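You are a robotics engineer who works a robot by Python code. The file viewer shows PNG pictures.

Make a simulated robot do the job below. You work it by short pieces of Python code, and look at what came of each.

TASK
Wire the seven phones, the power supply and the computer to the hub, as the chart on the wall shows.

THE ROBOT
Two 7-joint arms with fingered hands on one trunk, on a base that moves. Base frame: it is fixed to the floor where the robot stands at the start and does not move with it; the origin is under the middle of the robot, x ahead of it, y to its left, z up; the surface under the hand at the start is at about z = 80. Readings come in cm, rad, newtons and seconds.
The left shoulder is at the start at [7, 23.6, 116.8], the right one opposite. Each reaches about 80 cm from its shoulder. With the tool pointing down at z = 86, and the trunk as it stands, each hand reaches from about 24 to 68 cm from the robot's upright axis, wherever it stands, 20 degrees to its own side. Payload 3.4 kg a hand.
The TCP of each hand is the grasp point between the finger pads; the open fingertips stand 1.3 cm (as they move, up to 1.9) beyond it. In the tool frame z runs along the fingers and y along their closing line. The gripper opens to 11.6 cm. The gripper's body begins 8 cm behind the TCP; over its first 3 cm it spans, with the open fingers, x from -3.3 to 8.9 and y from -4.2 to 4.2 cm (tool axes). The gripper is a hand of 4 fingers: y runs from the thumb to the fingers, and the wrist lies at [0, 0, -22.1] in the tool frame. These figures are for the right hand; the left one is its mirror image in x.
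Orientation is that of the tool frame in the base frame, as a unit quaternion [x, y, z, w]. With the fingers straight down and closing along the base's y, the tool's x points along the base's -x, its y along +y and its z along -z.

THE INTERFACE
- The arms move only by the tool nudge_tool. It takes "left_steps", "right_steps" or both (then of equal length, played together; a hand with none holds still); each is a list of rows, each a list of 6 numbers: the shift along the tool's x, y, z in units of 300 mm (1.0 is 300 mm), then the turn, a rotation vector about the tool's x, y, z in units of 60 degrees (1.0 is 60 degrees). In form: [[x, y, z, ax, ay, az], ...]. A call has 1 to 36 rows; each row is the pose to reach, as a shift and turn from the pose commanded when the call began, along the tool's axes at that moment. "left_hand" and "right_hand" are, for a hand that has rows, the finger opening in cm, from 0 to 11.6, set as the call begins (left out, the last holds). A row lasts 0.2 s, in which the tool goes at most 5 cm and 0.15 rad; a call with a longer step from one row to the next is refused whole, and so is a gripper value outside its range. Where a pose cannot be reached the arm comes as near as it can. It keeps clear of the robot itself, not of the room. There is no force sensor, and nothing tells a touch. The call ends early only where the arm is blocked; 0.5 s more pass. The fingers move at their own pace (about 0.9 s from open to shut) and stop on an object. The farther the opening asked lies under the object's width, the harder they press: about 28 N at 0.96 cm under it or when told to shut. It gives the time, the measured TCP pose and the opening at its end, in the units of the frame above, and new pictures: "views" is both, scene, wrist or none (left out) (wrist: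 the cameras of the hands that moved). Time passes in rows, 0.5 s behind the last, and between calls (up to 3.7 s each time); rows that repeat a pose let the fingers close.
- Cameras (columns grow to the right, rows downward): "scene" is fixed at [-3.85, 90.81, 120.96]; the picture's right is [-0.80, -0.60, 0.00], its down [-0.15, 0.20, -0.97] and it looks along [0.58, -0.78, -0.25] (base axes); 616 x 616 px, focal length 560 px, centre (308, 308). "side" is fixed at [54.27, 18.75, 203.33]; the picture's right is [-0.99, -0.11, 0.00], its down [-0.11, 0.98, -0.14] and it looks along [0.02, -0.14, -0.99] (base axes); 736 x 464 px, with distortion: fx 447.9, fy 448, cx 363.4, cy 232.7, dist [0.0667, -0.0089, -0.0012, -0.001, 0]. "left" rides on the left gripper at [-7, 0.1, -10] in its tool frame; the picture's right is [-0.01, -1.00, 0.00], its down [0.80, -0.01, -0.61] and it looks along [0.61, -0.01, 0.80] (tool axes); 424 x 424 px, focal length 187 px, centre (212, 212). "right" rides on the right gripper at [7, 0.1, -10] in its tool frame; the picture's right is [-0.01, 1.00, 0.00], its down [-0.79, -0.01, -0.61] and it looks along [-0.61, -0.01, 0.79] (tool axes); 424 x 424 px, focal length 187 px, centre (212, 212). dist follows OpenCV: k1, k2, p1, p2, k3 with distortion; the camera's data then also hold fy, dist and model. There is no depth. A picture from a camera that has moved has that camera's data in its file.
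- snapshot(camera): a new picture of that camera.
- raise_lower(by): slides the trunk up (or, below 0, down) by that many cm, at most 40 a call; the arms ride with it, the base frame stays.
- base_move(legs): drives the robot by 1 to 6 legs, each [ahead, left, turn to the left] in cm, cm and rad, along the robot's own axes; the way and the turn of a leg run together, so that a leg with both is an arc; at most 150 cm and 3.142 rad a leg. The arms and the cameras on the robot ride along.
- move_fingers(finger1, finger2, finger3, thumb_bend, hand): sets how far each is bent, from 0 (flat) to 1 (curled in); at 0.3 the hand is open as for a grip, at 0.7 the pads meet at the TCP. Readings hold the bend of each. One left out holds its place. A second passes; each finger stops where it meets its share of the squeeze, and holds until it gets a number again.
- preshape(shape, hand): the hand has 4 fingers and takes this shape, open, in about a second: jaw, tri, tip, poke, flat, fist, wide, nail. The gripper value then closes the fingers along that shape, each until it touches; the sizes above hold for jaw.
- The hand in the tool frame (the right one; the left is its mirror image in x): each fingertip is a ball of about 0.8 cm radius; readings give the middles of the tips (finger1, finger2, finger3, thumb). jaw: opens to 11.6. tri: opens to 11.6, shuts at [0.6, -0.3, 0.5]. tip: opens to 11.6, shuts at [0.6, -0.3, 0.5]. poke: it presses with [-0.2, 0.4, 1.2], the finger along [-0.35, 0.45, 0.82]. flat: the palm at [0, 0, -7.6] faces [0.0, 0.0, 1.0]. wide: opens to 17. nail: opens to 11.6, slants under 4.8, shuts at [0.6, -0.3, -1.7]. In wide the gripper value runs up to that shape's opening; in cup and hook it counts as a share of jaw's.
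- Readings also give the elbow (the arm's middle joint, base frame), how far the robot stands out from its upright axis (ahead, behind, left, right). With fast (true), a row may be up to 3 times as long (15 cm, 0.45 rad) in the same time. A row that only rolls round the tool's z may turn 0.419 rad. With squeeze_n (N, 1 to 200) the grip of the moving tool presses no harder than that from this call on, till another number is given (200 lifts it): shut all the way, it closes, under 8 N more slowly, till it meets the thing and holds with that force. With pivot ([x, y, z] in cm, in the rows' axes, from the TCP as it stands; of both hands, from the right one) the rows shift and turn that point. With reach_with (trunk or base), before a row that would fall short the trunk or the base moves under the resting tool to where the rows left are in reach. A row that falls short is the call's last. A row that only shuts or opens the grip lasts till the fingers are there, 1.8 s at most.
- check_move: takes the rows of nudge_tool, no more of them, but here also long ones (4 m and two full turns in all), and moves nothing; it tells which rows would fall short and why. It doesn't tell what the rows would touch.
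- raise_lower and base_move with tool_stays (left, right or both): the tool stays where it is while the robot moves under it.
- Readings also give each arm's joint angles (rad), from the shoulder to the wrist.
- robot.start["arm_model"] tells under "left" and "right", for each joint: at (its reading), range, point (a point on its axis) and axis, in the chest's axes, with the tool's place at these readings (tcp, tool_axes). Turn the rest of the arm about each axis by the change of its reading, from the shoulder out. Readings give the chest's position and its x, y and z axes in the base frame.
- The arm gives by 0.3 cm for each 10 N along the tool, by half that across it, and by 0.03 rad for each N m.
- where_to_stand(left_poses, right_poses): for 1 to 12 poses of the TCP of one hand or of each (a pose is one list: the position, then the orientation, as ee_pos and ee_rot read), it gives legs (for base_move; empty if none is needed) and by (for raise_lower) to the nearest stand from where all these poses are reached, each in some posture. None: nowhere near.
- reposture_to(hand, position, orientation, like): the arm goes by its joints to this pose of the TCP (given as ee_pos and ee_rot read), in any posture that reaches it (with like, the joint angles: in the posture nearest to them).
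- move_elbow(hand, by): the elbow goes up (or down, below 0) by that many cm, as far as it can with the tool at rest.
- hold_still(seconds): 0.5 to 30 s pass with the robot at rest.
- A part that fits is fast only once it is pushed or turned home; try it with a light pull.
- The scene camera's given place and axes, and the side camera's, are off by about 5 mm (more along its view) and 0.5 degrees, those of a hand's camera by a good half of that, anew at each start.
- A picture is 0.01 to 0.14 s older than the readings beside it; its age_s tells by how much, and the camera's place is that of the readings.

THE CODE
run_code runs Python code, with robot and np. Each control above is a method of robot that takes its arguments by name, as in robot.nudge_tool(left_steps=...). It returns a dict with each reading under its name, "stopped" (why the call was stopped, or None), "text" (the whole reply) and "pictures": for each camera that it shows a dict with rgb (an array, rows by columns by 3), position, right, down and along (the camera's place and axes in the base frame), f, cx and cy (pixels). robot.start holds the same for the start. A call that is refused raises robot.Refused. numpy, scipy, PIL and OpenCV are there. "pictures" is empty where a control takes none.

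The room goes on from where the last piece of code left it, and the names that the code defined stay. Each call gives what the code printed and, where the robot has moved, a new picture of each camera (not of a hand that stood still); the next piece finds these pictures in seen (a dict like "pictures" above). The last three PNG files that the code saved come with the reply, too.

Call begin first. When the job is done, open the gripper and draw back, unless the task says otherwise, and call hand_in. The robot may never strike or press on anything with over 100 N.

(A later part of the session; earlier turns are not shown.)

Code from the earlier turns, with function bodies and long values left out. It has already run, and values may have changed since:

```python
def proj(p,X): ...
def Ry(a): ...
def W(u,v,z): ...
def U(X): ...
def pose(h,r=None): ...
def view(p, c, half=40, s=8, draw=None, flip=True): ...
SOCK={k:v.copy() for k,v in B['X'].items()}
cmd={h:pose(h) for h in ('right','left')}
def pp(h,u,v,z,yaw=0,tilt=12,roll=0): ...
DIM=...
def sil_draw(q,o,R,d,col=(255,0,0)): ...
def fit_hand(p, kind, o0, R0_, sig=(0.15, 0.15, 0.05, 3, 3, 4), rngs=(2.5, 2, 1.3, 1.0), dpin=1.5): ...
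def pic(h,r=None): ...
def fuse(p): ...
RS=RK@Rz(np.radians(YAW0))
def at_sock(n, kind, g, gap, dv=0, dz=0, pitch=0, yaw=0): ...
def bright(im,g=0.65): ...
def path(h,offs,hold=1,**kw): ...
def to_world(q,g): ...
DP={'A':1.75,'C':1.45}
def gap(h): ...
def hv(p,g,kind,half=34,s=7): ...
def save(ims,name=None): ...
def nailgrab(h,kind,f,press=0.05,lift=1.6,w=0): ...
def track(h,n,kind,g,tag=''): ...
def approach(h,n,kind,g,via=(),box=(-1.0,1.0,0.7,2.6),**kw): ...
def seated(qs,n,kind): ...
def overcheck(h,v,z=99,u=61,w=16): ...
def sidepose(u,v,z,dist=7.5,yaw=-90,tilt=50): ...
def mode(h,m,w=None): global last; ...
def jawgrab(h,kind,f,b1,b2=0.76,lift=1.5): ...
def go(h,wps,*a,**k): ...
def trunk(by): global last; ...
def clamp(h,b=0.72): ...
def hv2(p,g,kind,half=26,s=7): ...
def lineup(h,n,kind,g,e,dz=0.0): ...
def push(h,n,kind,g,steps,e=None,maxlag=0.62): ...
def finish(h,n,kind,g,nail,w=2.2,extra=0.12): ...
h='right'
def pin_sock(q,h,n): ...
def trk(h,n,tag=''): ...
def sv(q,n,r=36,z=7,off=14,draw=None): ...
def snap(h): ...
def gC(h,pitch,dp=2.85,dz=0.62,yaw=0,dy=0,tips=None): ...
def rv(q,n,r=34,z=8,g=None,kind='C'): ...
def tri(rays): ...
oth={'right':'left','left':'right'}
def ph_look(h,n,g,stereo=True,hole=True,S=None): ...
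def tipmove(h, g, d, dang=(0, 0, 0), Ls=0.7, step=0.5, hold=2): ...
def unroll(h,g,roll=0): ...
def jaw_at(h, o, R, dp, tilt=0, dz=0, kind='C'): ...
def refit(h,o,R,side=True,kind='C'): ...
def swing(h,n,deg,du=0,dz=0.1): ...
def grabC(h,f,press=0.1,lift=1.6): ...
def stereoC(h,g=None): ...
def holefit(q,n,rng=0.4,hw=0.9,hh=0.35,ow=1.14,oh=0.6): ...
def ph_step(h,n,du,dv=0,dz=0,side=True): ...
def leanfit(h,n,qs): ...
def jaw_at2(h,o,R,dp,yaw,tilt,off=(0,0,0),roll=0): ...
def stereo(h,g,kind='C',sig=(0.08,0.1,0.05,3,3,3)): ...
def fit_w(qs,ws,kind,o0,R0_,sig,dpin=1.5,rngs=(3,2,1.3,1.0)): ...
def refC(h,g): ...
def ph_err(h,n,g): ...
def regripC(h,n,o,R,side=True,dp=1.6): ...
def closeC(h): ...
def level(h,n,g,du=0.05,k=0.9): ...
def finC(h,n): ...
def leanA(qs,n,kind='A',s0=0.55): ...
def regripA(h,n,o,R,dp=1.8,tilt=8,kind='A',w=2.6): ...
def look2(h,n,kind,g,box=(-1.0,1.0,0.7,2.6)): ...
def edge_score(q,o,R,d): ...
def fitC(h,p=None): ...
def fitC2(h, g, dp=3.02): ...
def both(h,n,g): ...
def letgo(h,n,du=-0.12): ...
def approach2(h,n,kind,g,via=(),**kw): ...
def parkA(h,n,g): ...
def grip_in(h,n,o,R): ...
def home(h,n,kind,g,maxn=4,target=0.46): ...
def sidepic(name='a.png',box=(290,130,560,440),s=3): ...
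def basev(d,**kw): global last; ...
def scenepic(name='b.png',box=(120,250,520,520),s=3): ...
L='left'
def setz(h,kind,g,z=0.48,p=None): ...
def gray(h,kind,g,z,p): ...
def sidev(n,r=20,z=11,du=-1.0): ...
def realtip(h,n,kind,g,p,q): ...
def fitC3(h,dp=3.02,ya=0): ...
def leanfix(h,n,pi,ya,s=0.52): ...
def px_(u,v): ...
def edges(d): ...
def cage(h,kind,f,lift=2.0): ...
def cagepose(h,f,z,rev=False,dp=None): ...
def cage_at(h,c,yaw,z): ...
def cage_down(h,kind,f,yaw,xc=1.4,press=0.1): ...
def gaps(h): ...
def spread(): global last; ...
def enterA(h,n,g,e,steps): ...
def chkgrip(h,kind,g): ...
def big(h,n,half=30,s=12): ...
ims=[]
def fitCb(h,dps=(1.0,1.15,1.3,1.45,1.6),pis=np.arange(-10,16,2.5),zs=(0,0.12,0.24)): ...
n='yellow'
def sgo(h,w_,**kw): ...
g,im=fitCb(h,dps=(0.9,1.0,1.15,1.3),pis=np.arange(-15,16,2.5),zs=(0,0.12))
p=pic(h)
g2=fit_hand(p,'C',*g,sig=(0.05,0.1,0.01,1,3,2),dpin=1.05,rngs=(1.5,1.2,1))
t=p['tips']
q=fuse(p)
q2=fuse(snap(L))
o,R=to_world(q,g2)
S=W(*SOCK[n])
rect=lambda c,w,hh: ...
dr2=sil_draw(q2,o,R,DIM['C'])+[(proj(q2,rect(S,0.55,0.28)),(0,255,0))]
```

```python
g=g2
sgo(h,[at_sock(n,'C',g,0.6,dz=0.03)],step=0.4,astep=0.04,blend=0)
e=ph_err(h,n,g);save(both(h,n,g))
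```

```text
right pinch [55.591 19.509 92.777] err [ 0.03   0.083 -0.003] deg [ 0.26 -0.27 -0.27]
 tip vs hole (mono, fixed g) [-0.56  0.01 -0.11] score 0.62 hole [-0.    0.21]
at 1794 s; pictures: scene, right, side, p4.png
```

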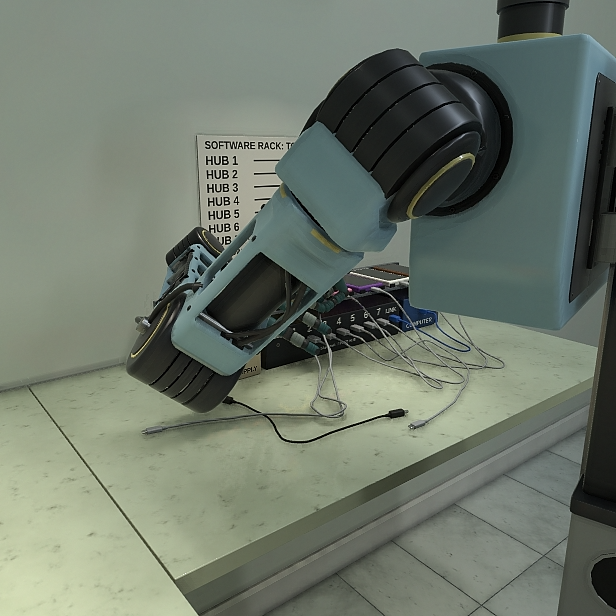

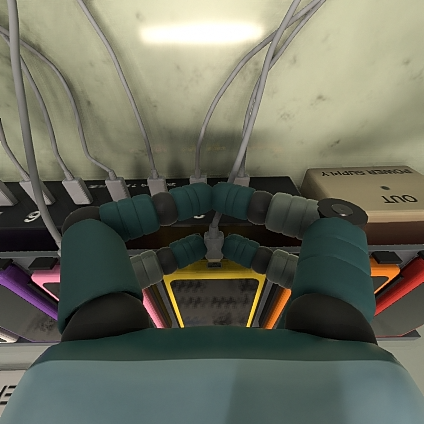

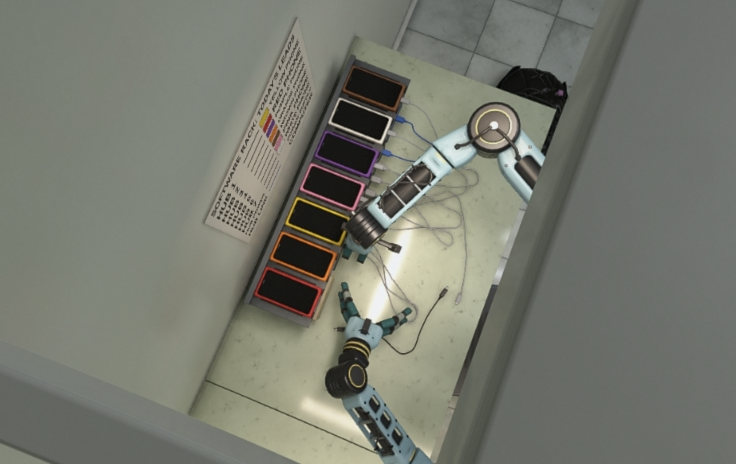

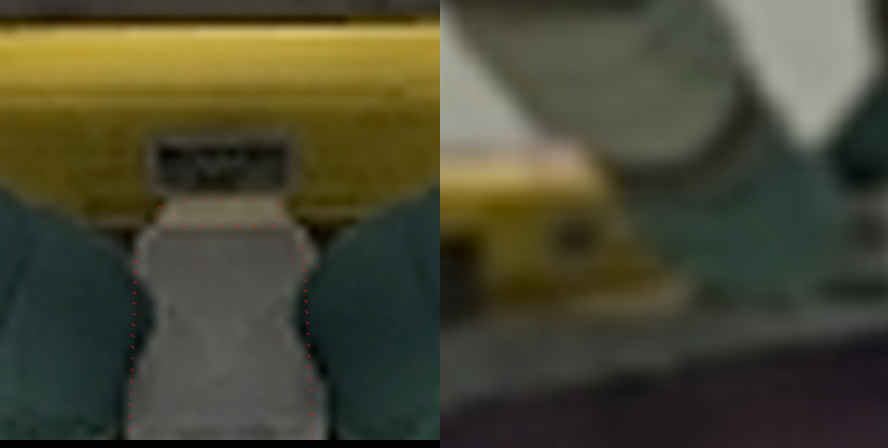

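```python
ims=[ph_step(h,n,du) for du in (0.3,0.22,0.15)];save(ims)
```

```text
pinch [-1.9  -0.01  0.08] cmd [-1.96 -0.04  0.03] lag [-0.06 -0.04 -0.04] gap 0.88
pinch [-1.77  0.01  0.13] cmd [-1.74 -0.04  0.03] lag [ 0.03 -0.06 -0.1 ] gap 0.88
pinch [-1.56 -0.07  0.07] cmd [-1.59 -0.04  0.03] lag [-0.03  0.02 -0.03] gap 0.88
at 1796 s; pictures: scene, right, side, p5.png
```

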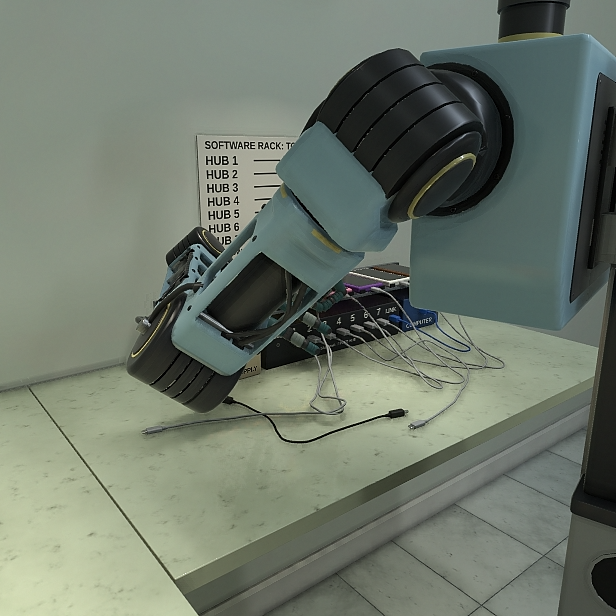

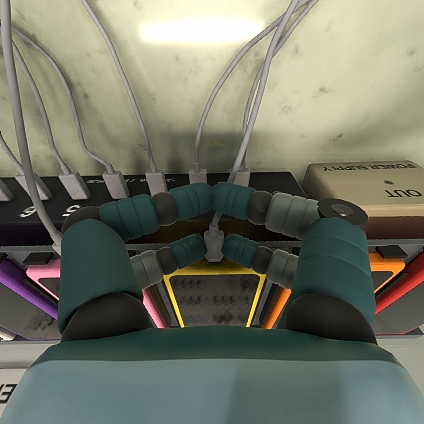

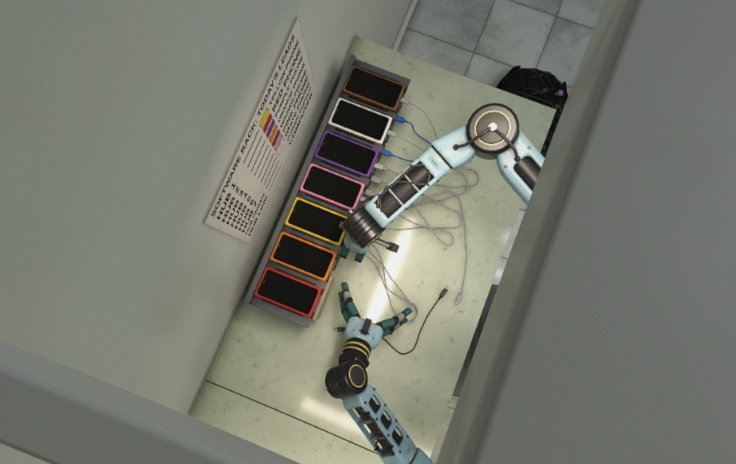

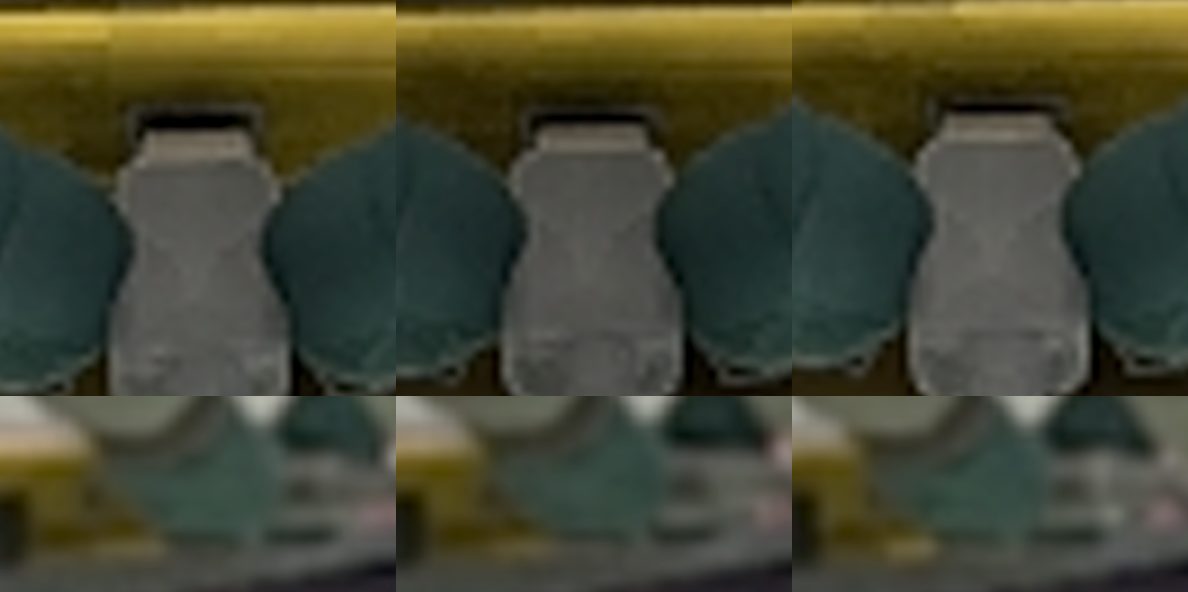

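```python
ims=[ph_step(h,n,du,0,0,False) for du in (0.15,0.15,0.15)];save(ims)
```

```text
pinch [-1.57 -0.04  0.06] cmd [-1.44 -0.04  0.03] lag [ 0.12 -0.01 -0.02] gap 0.88
pinch [-1.31  0.01  0.03] cmd [-1.29 -0.04  0.03] lag [ 0.02 -0.07  0.01] gap 0.49
pinch [-1.23  0.07  0.1 ] cmd [-1.14 -0.04  0.03] lag [ 0.09 -0.13 -0.06] gap 0.49
at 1798 s; pictures: scene, right, side, p6.png
```

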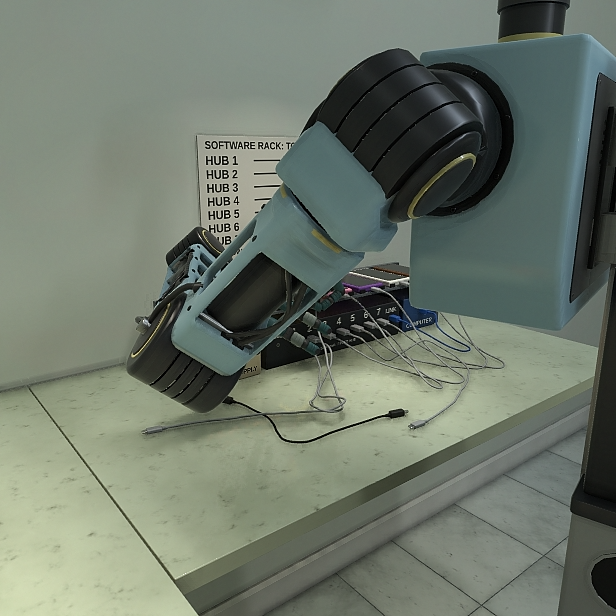

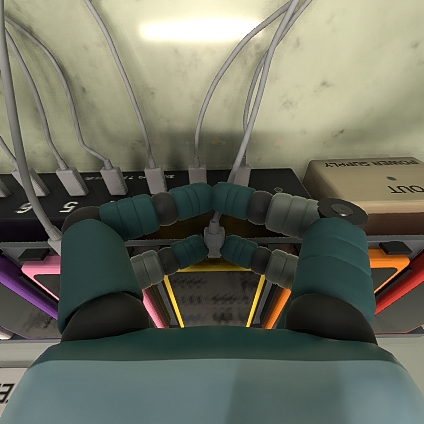

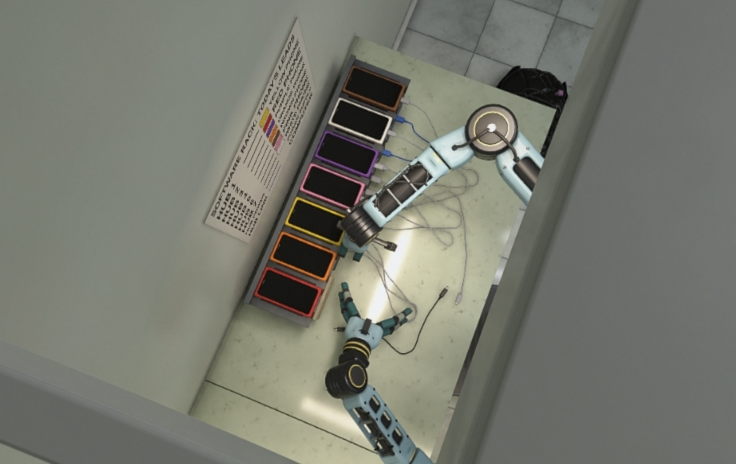

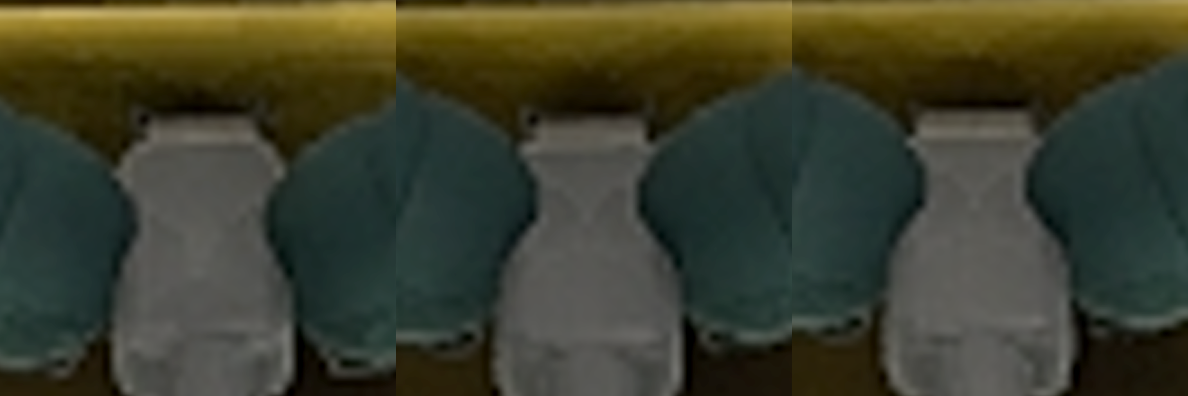

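```python
print(SOCK[n])
p=pic(h);q=fuse(p);c=W(*SOCK[n]);q2=fuse(snap(L))
g2=fit_hand(p,'C',*gC(h,-3,0.55,0.45,1,0.03,p['tips']),sig=(0.1,0.1,0.1,1,3,2),dpin=0.5,rngs=(2,1.5,1.2,1));t=p['tips'];print((g2[1].T@((t[1]+t[2])/2-g2[0])).round(2),-np.degrees(np.arcsin(g2[1][2,0])).round(1))
o,R=to_world(q,g2);print('tip',(RS.T@(o+R[:,0]*0.7-c)).round(2))
save([bright(view(q,proj(q,c-RS[:,0]*0.8)[0],20,16),.5),bright(view(q,proj(q,c-RS[:,0]*0.8)[0],20,16,sil_draw(q,o,R,DIM['C'])),.5),bright(view(q2,proj(q2,c-RS[:,0]*1.3)[0],22,14,sil_draw(q2,o,R,DIM['C'])),.6)])
```

```text
[57.826 19.471 92.743]
in hand: shift [-0.525 -0.006  0.527] roll,pitch,yaw [ 0.1  7.9 -0.3] n 21 med px 0.16
[-0.04 -0.02 -0.02] -10.9
tip [-0.47  0.1   0.24]
at 1798 s; pictures: p0.png
```

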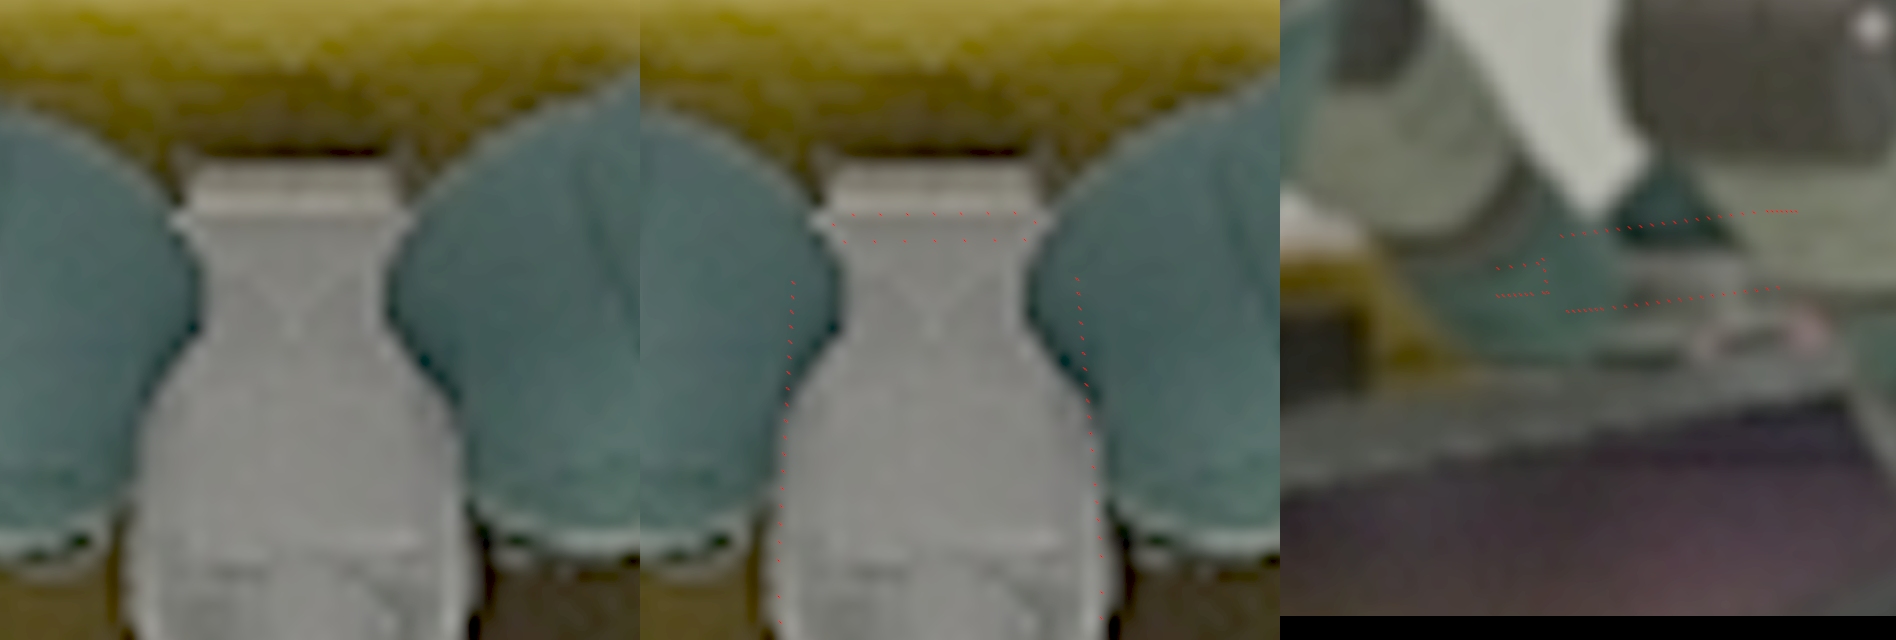

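```python
t=p['tips'];pin=q['tcp'][0]+q['tcp'][1]@((t[1]+t[2])/2);print(t.round(2),(RS.T@(pin-c)).round(2))
ims=[]
rim=[(proj(q,rect(c+[0,0,0.04],0.55,0.28)),(0,255,0))]
for dep,zz,pi in ((0.13,0.04,0),(0.0,0.15,0),(0.13,0.04,6)):
    R=RS@Ry(np.radians(-pi));o=c+RS@np.array([dep,0.03,zz])-R[:,0]*0.7
    a=bright(view(q,proj(q,c-RS[:,0]*1.2)[0],25,12,sil_draw(q,o,R,DIM['C'])+rim),.55)
    b=bright(view(q2,proj(q2,c-RS[:,0]*1.6)[0],20,15,sil_draw(q2,o,R,DIM['C'])),.6)[150:-150]
    ims.append(np.vstack([a,b]))
save(ims)
```

```text
[[ 1.94  0.48 -1.74]
 [-1.93  1.05 -1.9 ]
 [-1.95 -1.04 -1.89]
 [ 1.88 -0.79 -1.72]] [-1.21  0.08  0.31]
at 1798 s; pictures: p1.png
```

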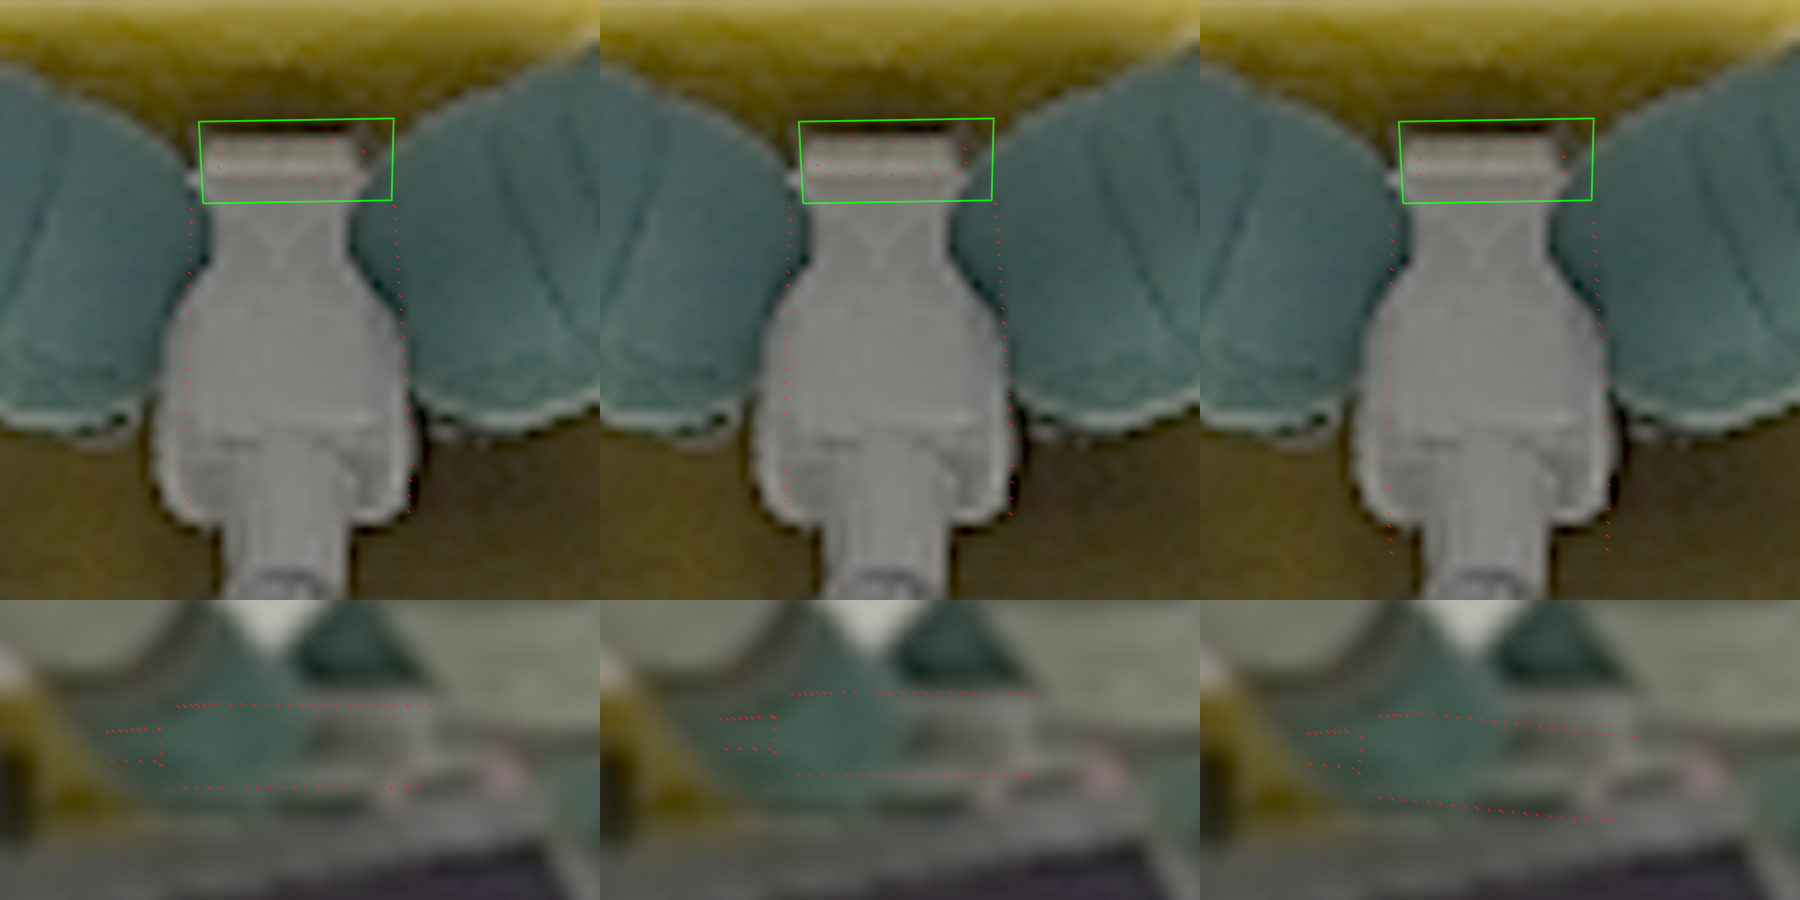

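```python
def bigph(h,n):
    q=fuse(pic(h));q2=fuse(snap(oth[h]));c=W(*SOCK[n])
    a=bright(view(q,proj(q,c-RS[:,0]*1.2)[0],25,12),.5);b=bright(view(q2,proj(q2,c-RS[:,0]*1.6)[0],20,15),.6)[150:-150]
    return np.vstack([a,b])
ims=[bigph(h,n)]
ph_step(h,n,0,0,-0.13,False);ims.append(bigph(h,n));save(ims)
```

```text
pinch [-1.13  0.08 -0.09] cmd [-1.14 -0.04 -0.1 ] lag [-0.02 -0.14 -0.  ] gap 0.49
at 1798 s; pictures: scene, side, p2.png
```

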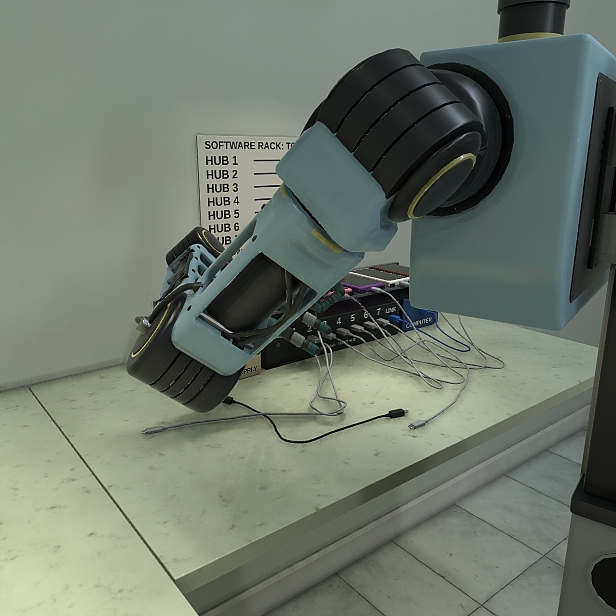

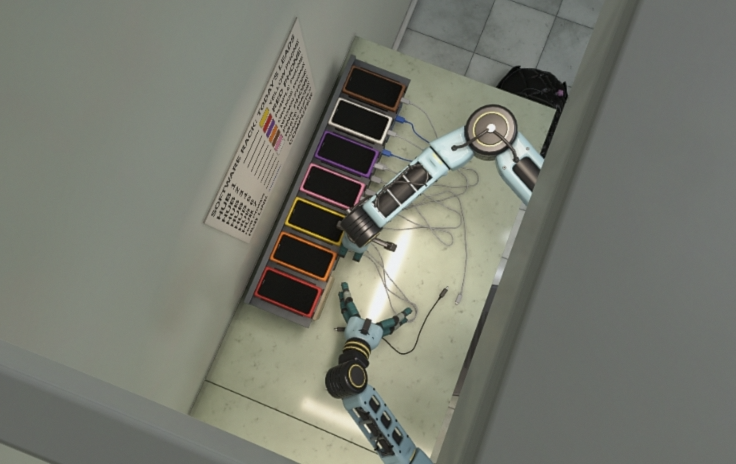

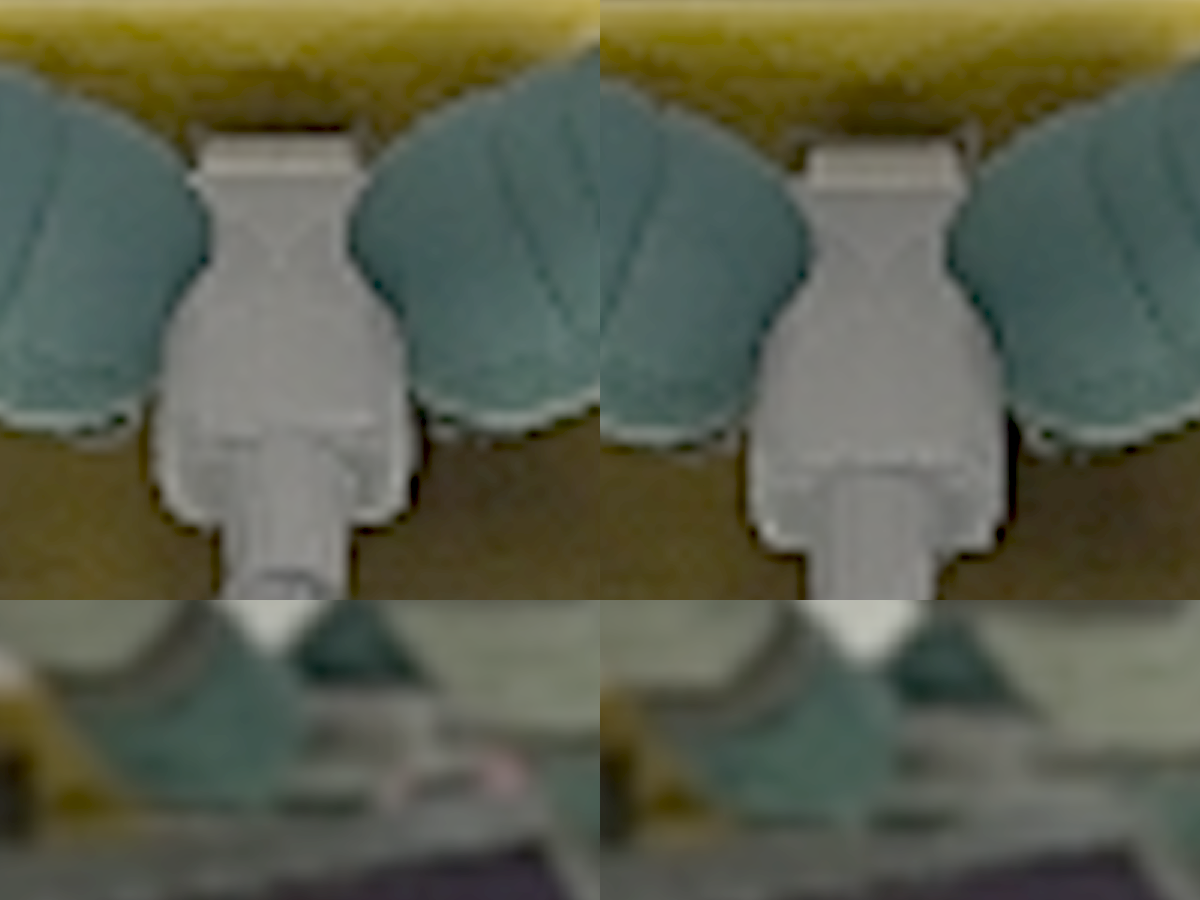

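```python
ims=[bigph(h,n)]
ph_step(h,n,0.1,0.06,-0.1,False);ims.append(bigph(h,n))
ph_step(h,n,0.03,0,-0.1,False);ims.append(bigph(h,n));save(ims)
```

```text
pinch [-1.04  0.04 -0.2 ] cmd [-1.04  0.02 -0.2 ] lag [-0.01 -0.03  0.01] gap 0.49
pinch [-1.01  0.15 -0.31] cmd [-1.01  0.02 -0.3 ] lag [-0.01 -0.14  0.02] gap 0.49
at 1800 s; pictures: scene, side, p3.png
```

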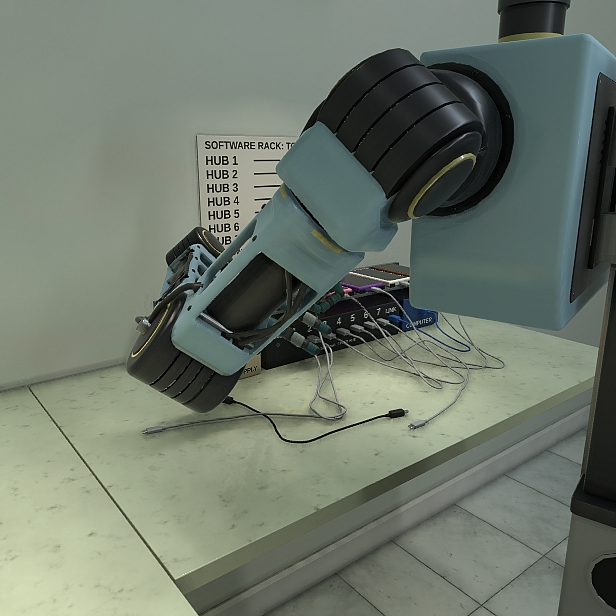

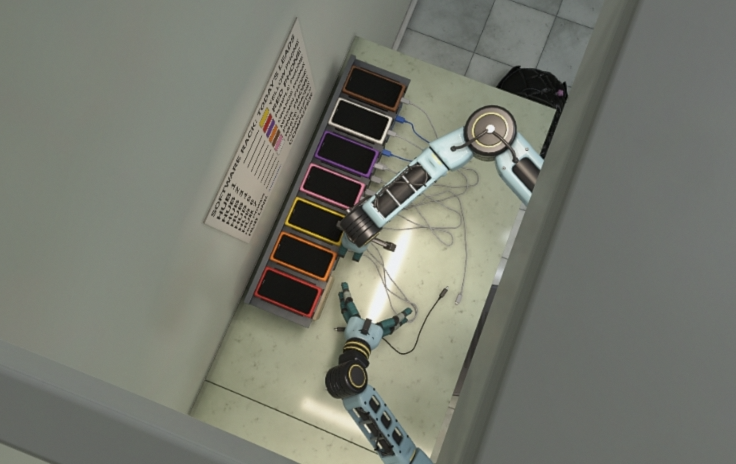

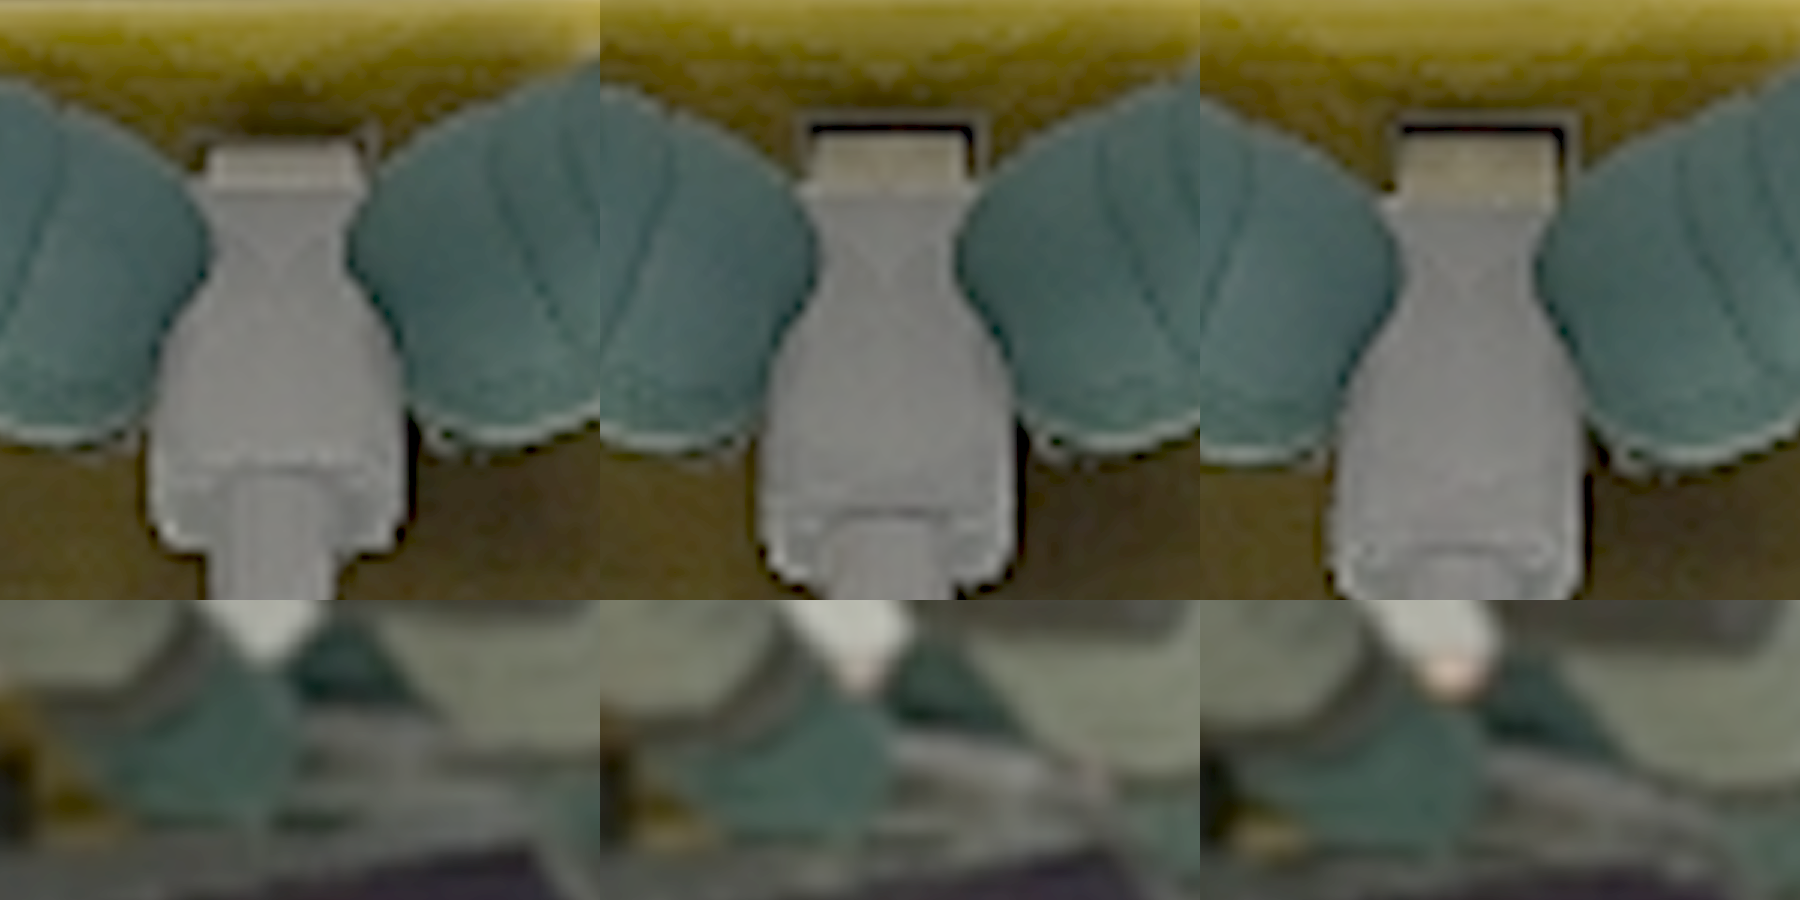

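```python
path(h,[(-0.15,0,0.08),(-0.35,0,0.15),(-0.7,0,0.15),(-1.3,0,0.1),(-2.2,0,0),(-3.2,0,-0.3)],hold=1);print(gaps(h))
ims=[bright(view(pic(h),(212,230),45,6),.7)]
sgo(h,[pp(h,49,20,88.5,0,0),pp(h,43.5,20.5,85,0,0)],step=1.0,astep=0.06);print(gaps(h))
ims.append(bright(view(pic(h),(212,230),45,6),.7));save(ims)
```

```text
(np.float64(0.49), np.float64(-0.33))
right pinch [43.484 20.422 85.028] err [-0.008 -0.083  0.02 ] deg [-0.08 -0.24  0.09]
(np.float64(0.49), np.float64(-0.33))
at 1805 s; pictures: scene, right, side, p4.png
```

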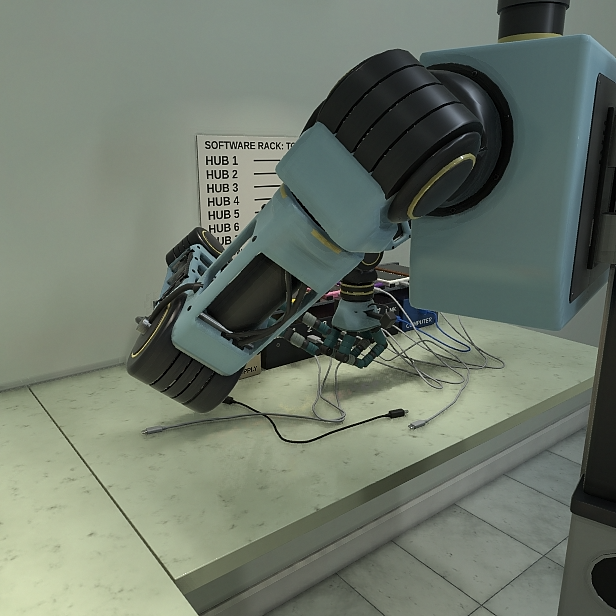

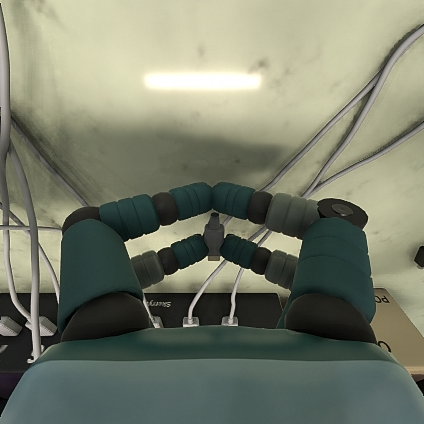

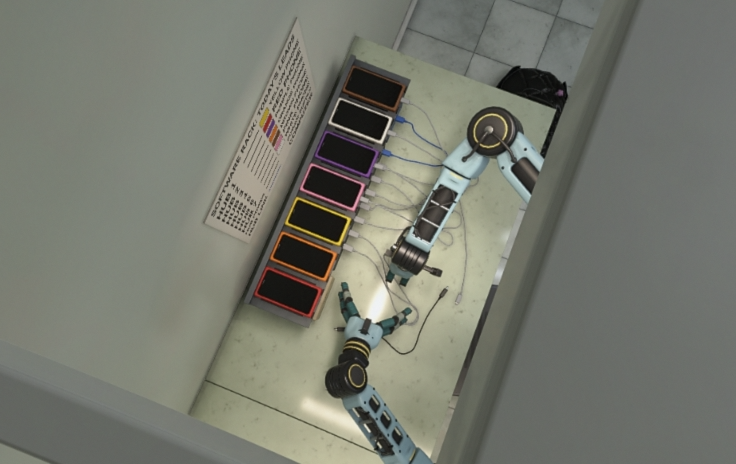

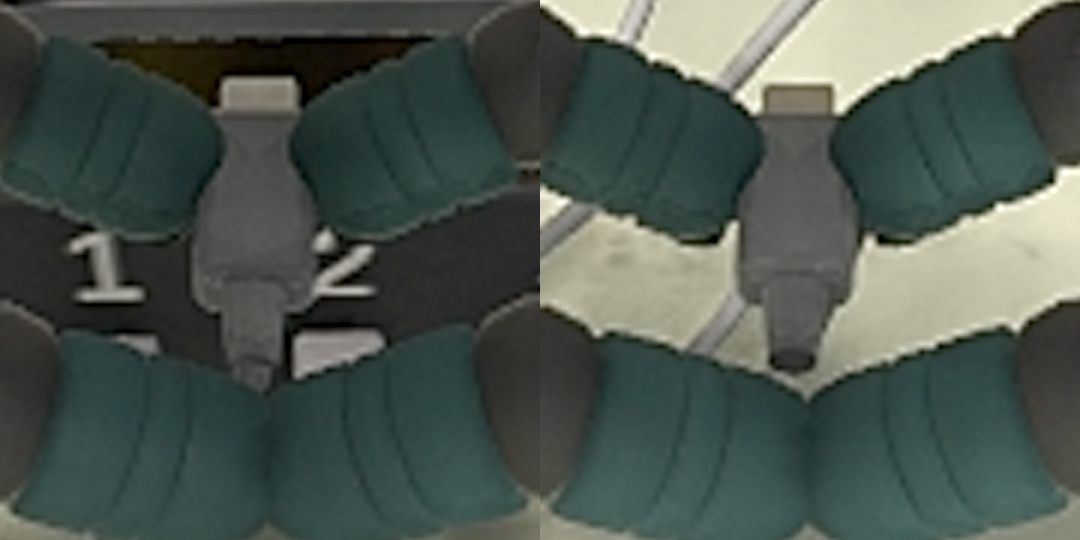

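```python
q2=fuse(snap(L));c=proj(q2,W(42,23,83))[0];a=bright(view(q2,c,70,7),.7)
save([a]);scenepic('b.png',box=(240,310,440,460),s=5)
```

```text
at 1805 s; pictures: p5.png, b.png
```

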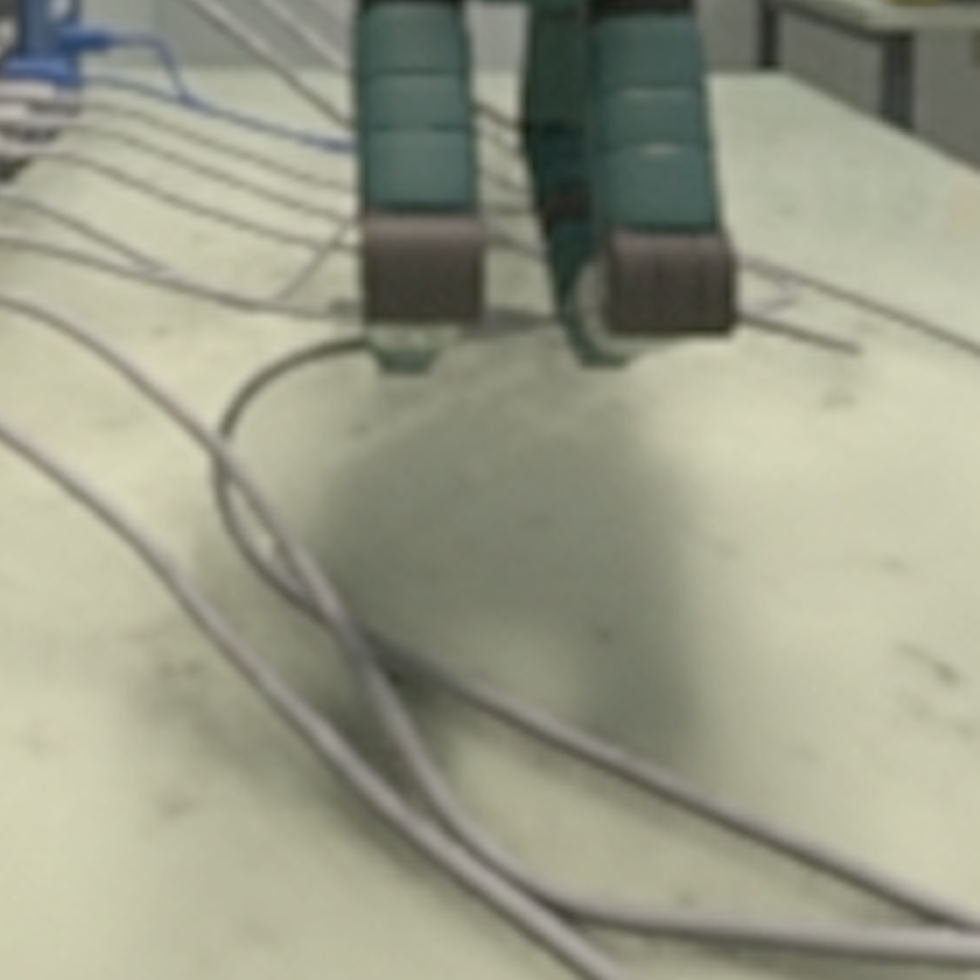

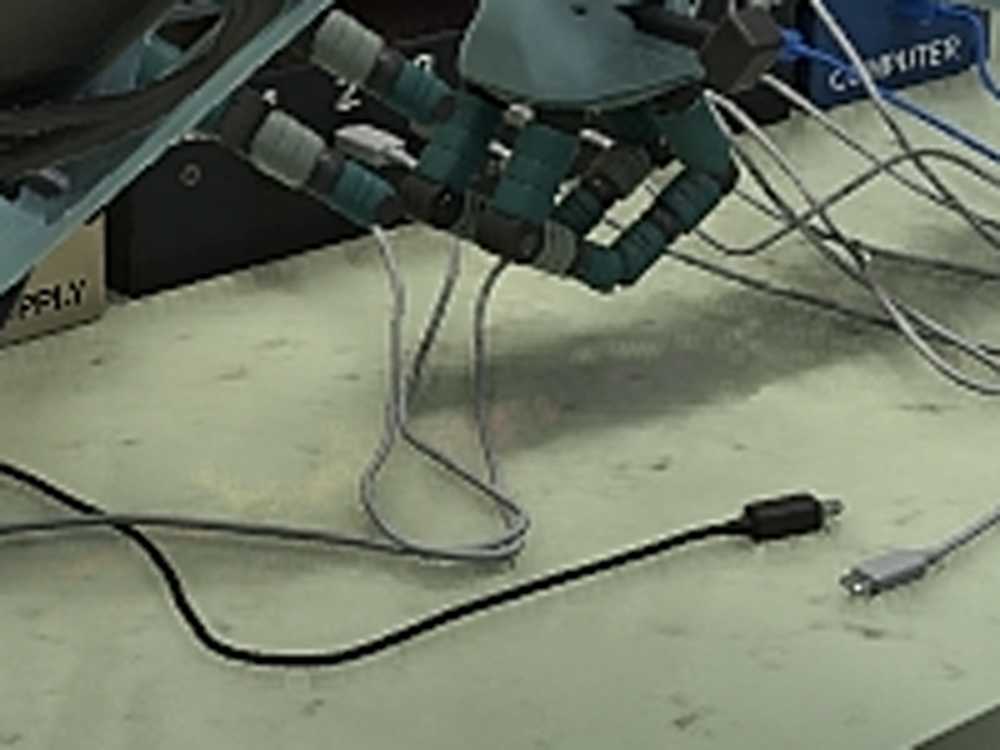

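```python
cmd[L]=pose(L)
sgo(L,[sidepose(44,26,97,16),pp(L,42,60,102,-70,30)],astep=0.14);sgo(L,[pp(L,32,66,106,0,20)],astep=0.14)
sgo(h,[pp(h,47,21,88,0,0),pp(h,51.5,26,88,0,0),pp(h,52.6,33,85.5,12,0),pp(h,52.6,34.5,83,15,0)],step=1.0,astep=0.06);print(gaps(h))
save([bright(view(pic(h),(212,200),80,5),.7)]);scenepic('b.png',box=(200,310,420,460),s=5)
```

```text
left pinch [ 41.981  60.135 101.8  ] err [-0.013  0.136 -0.204] deg [-0.12 -0.01 -0.21]
left pinch [ 31.888  66.123 105.72 ] err [-0.112  0.133 -0.285] deg [-0.1  -0.14 -0.3 ]
right pinch [52.526 34.666 82.805] err [-0.089  0.169 -0.18 ] deg [-0.12  0.44 -0.2 ]
(np.float64(0.49), np.float64(-0.33))
at 1816 s; pictures: scene, right, left, side, p6.png, b.png
```

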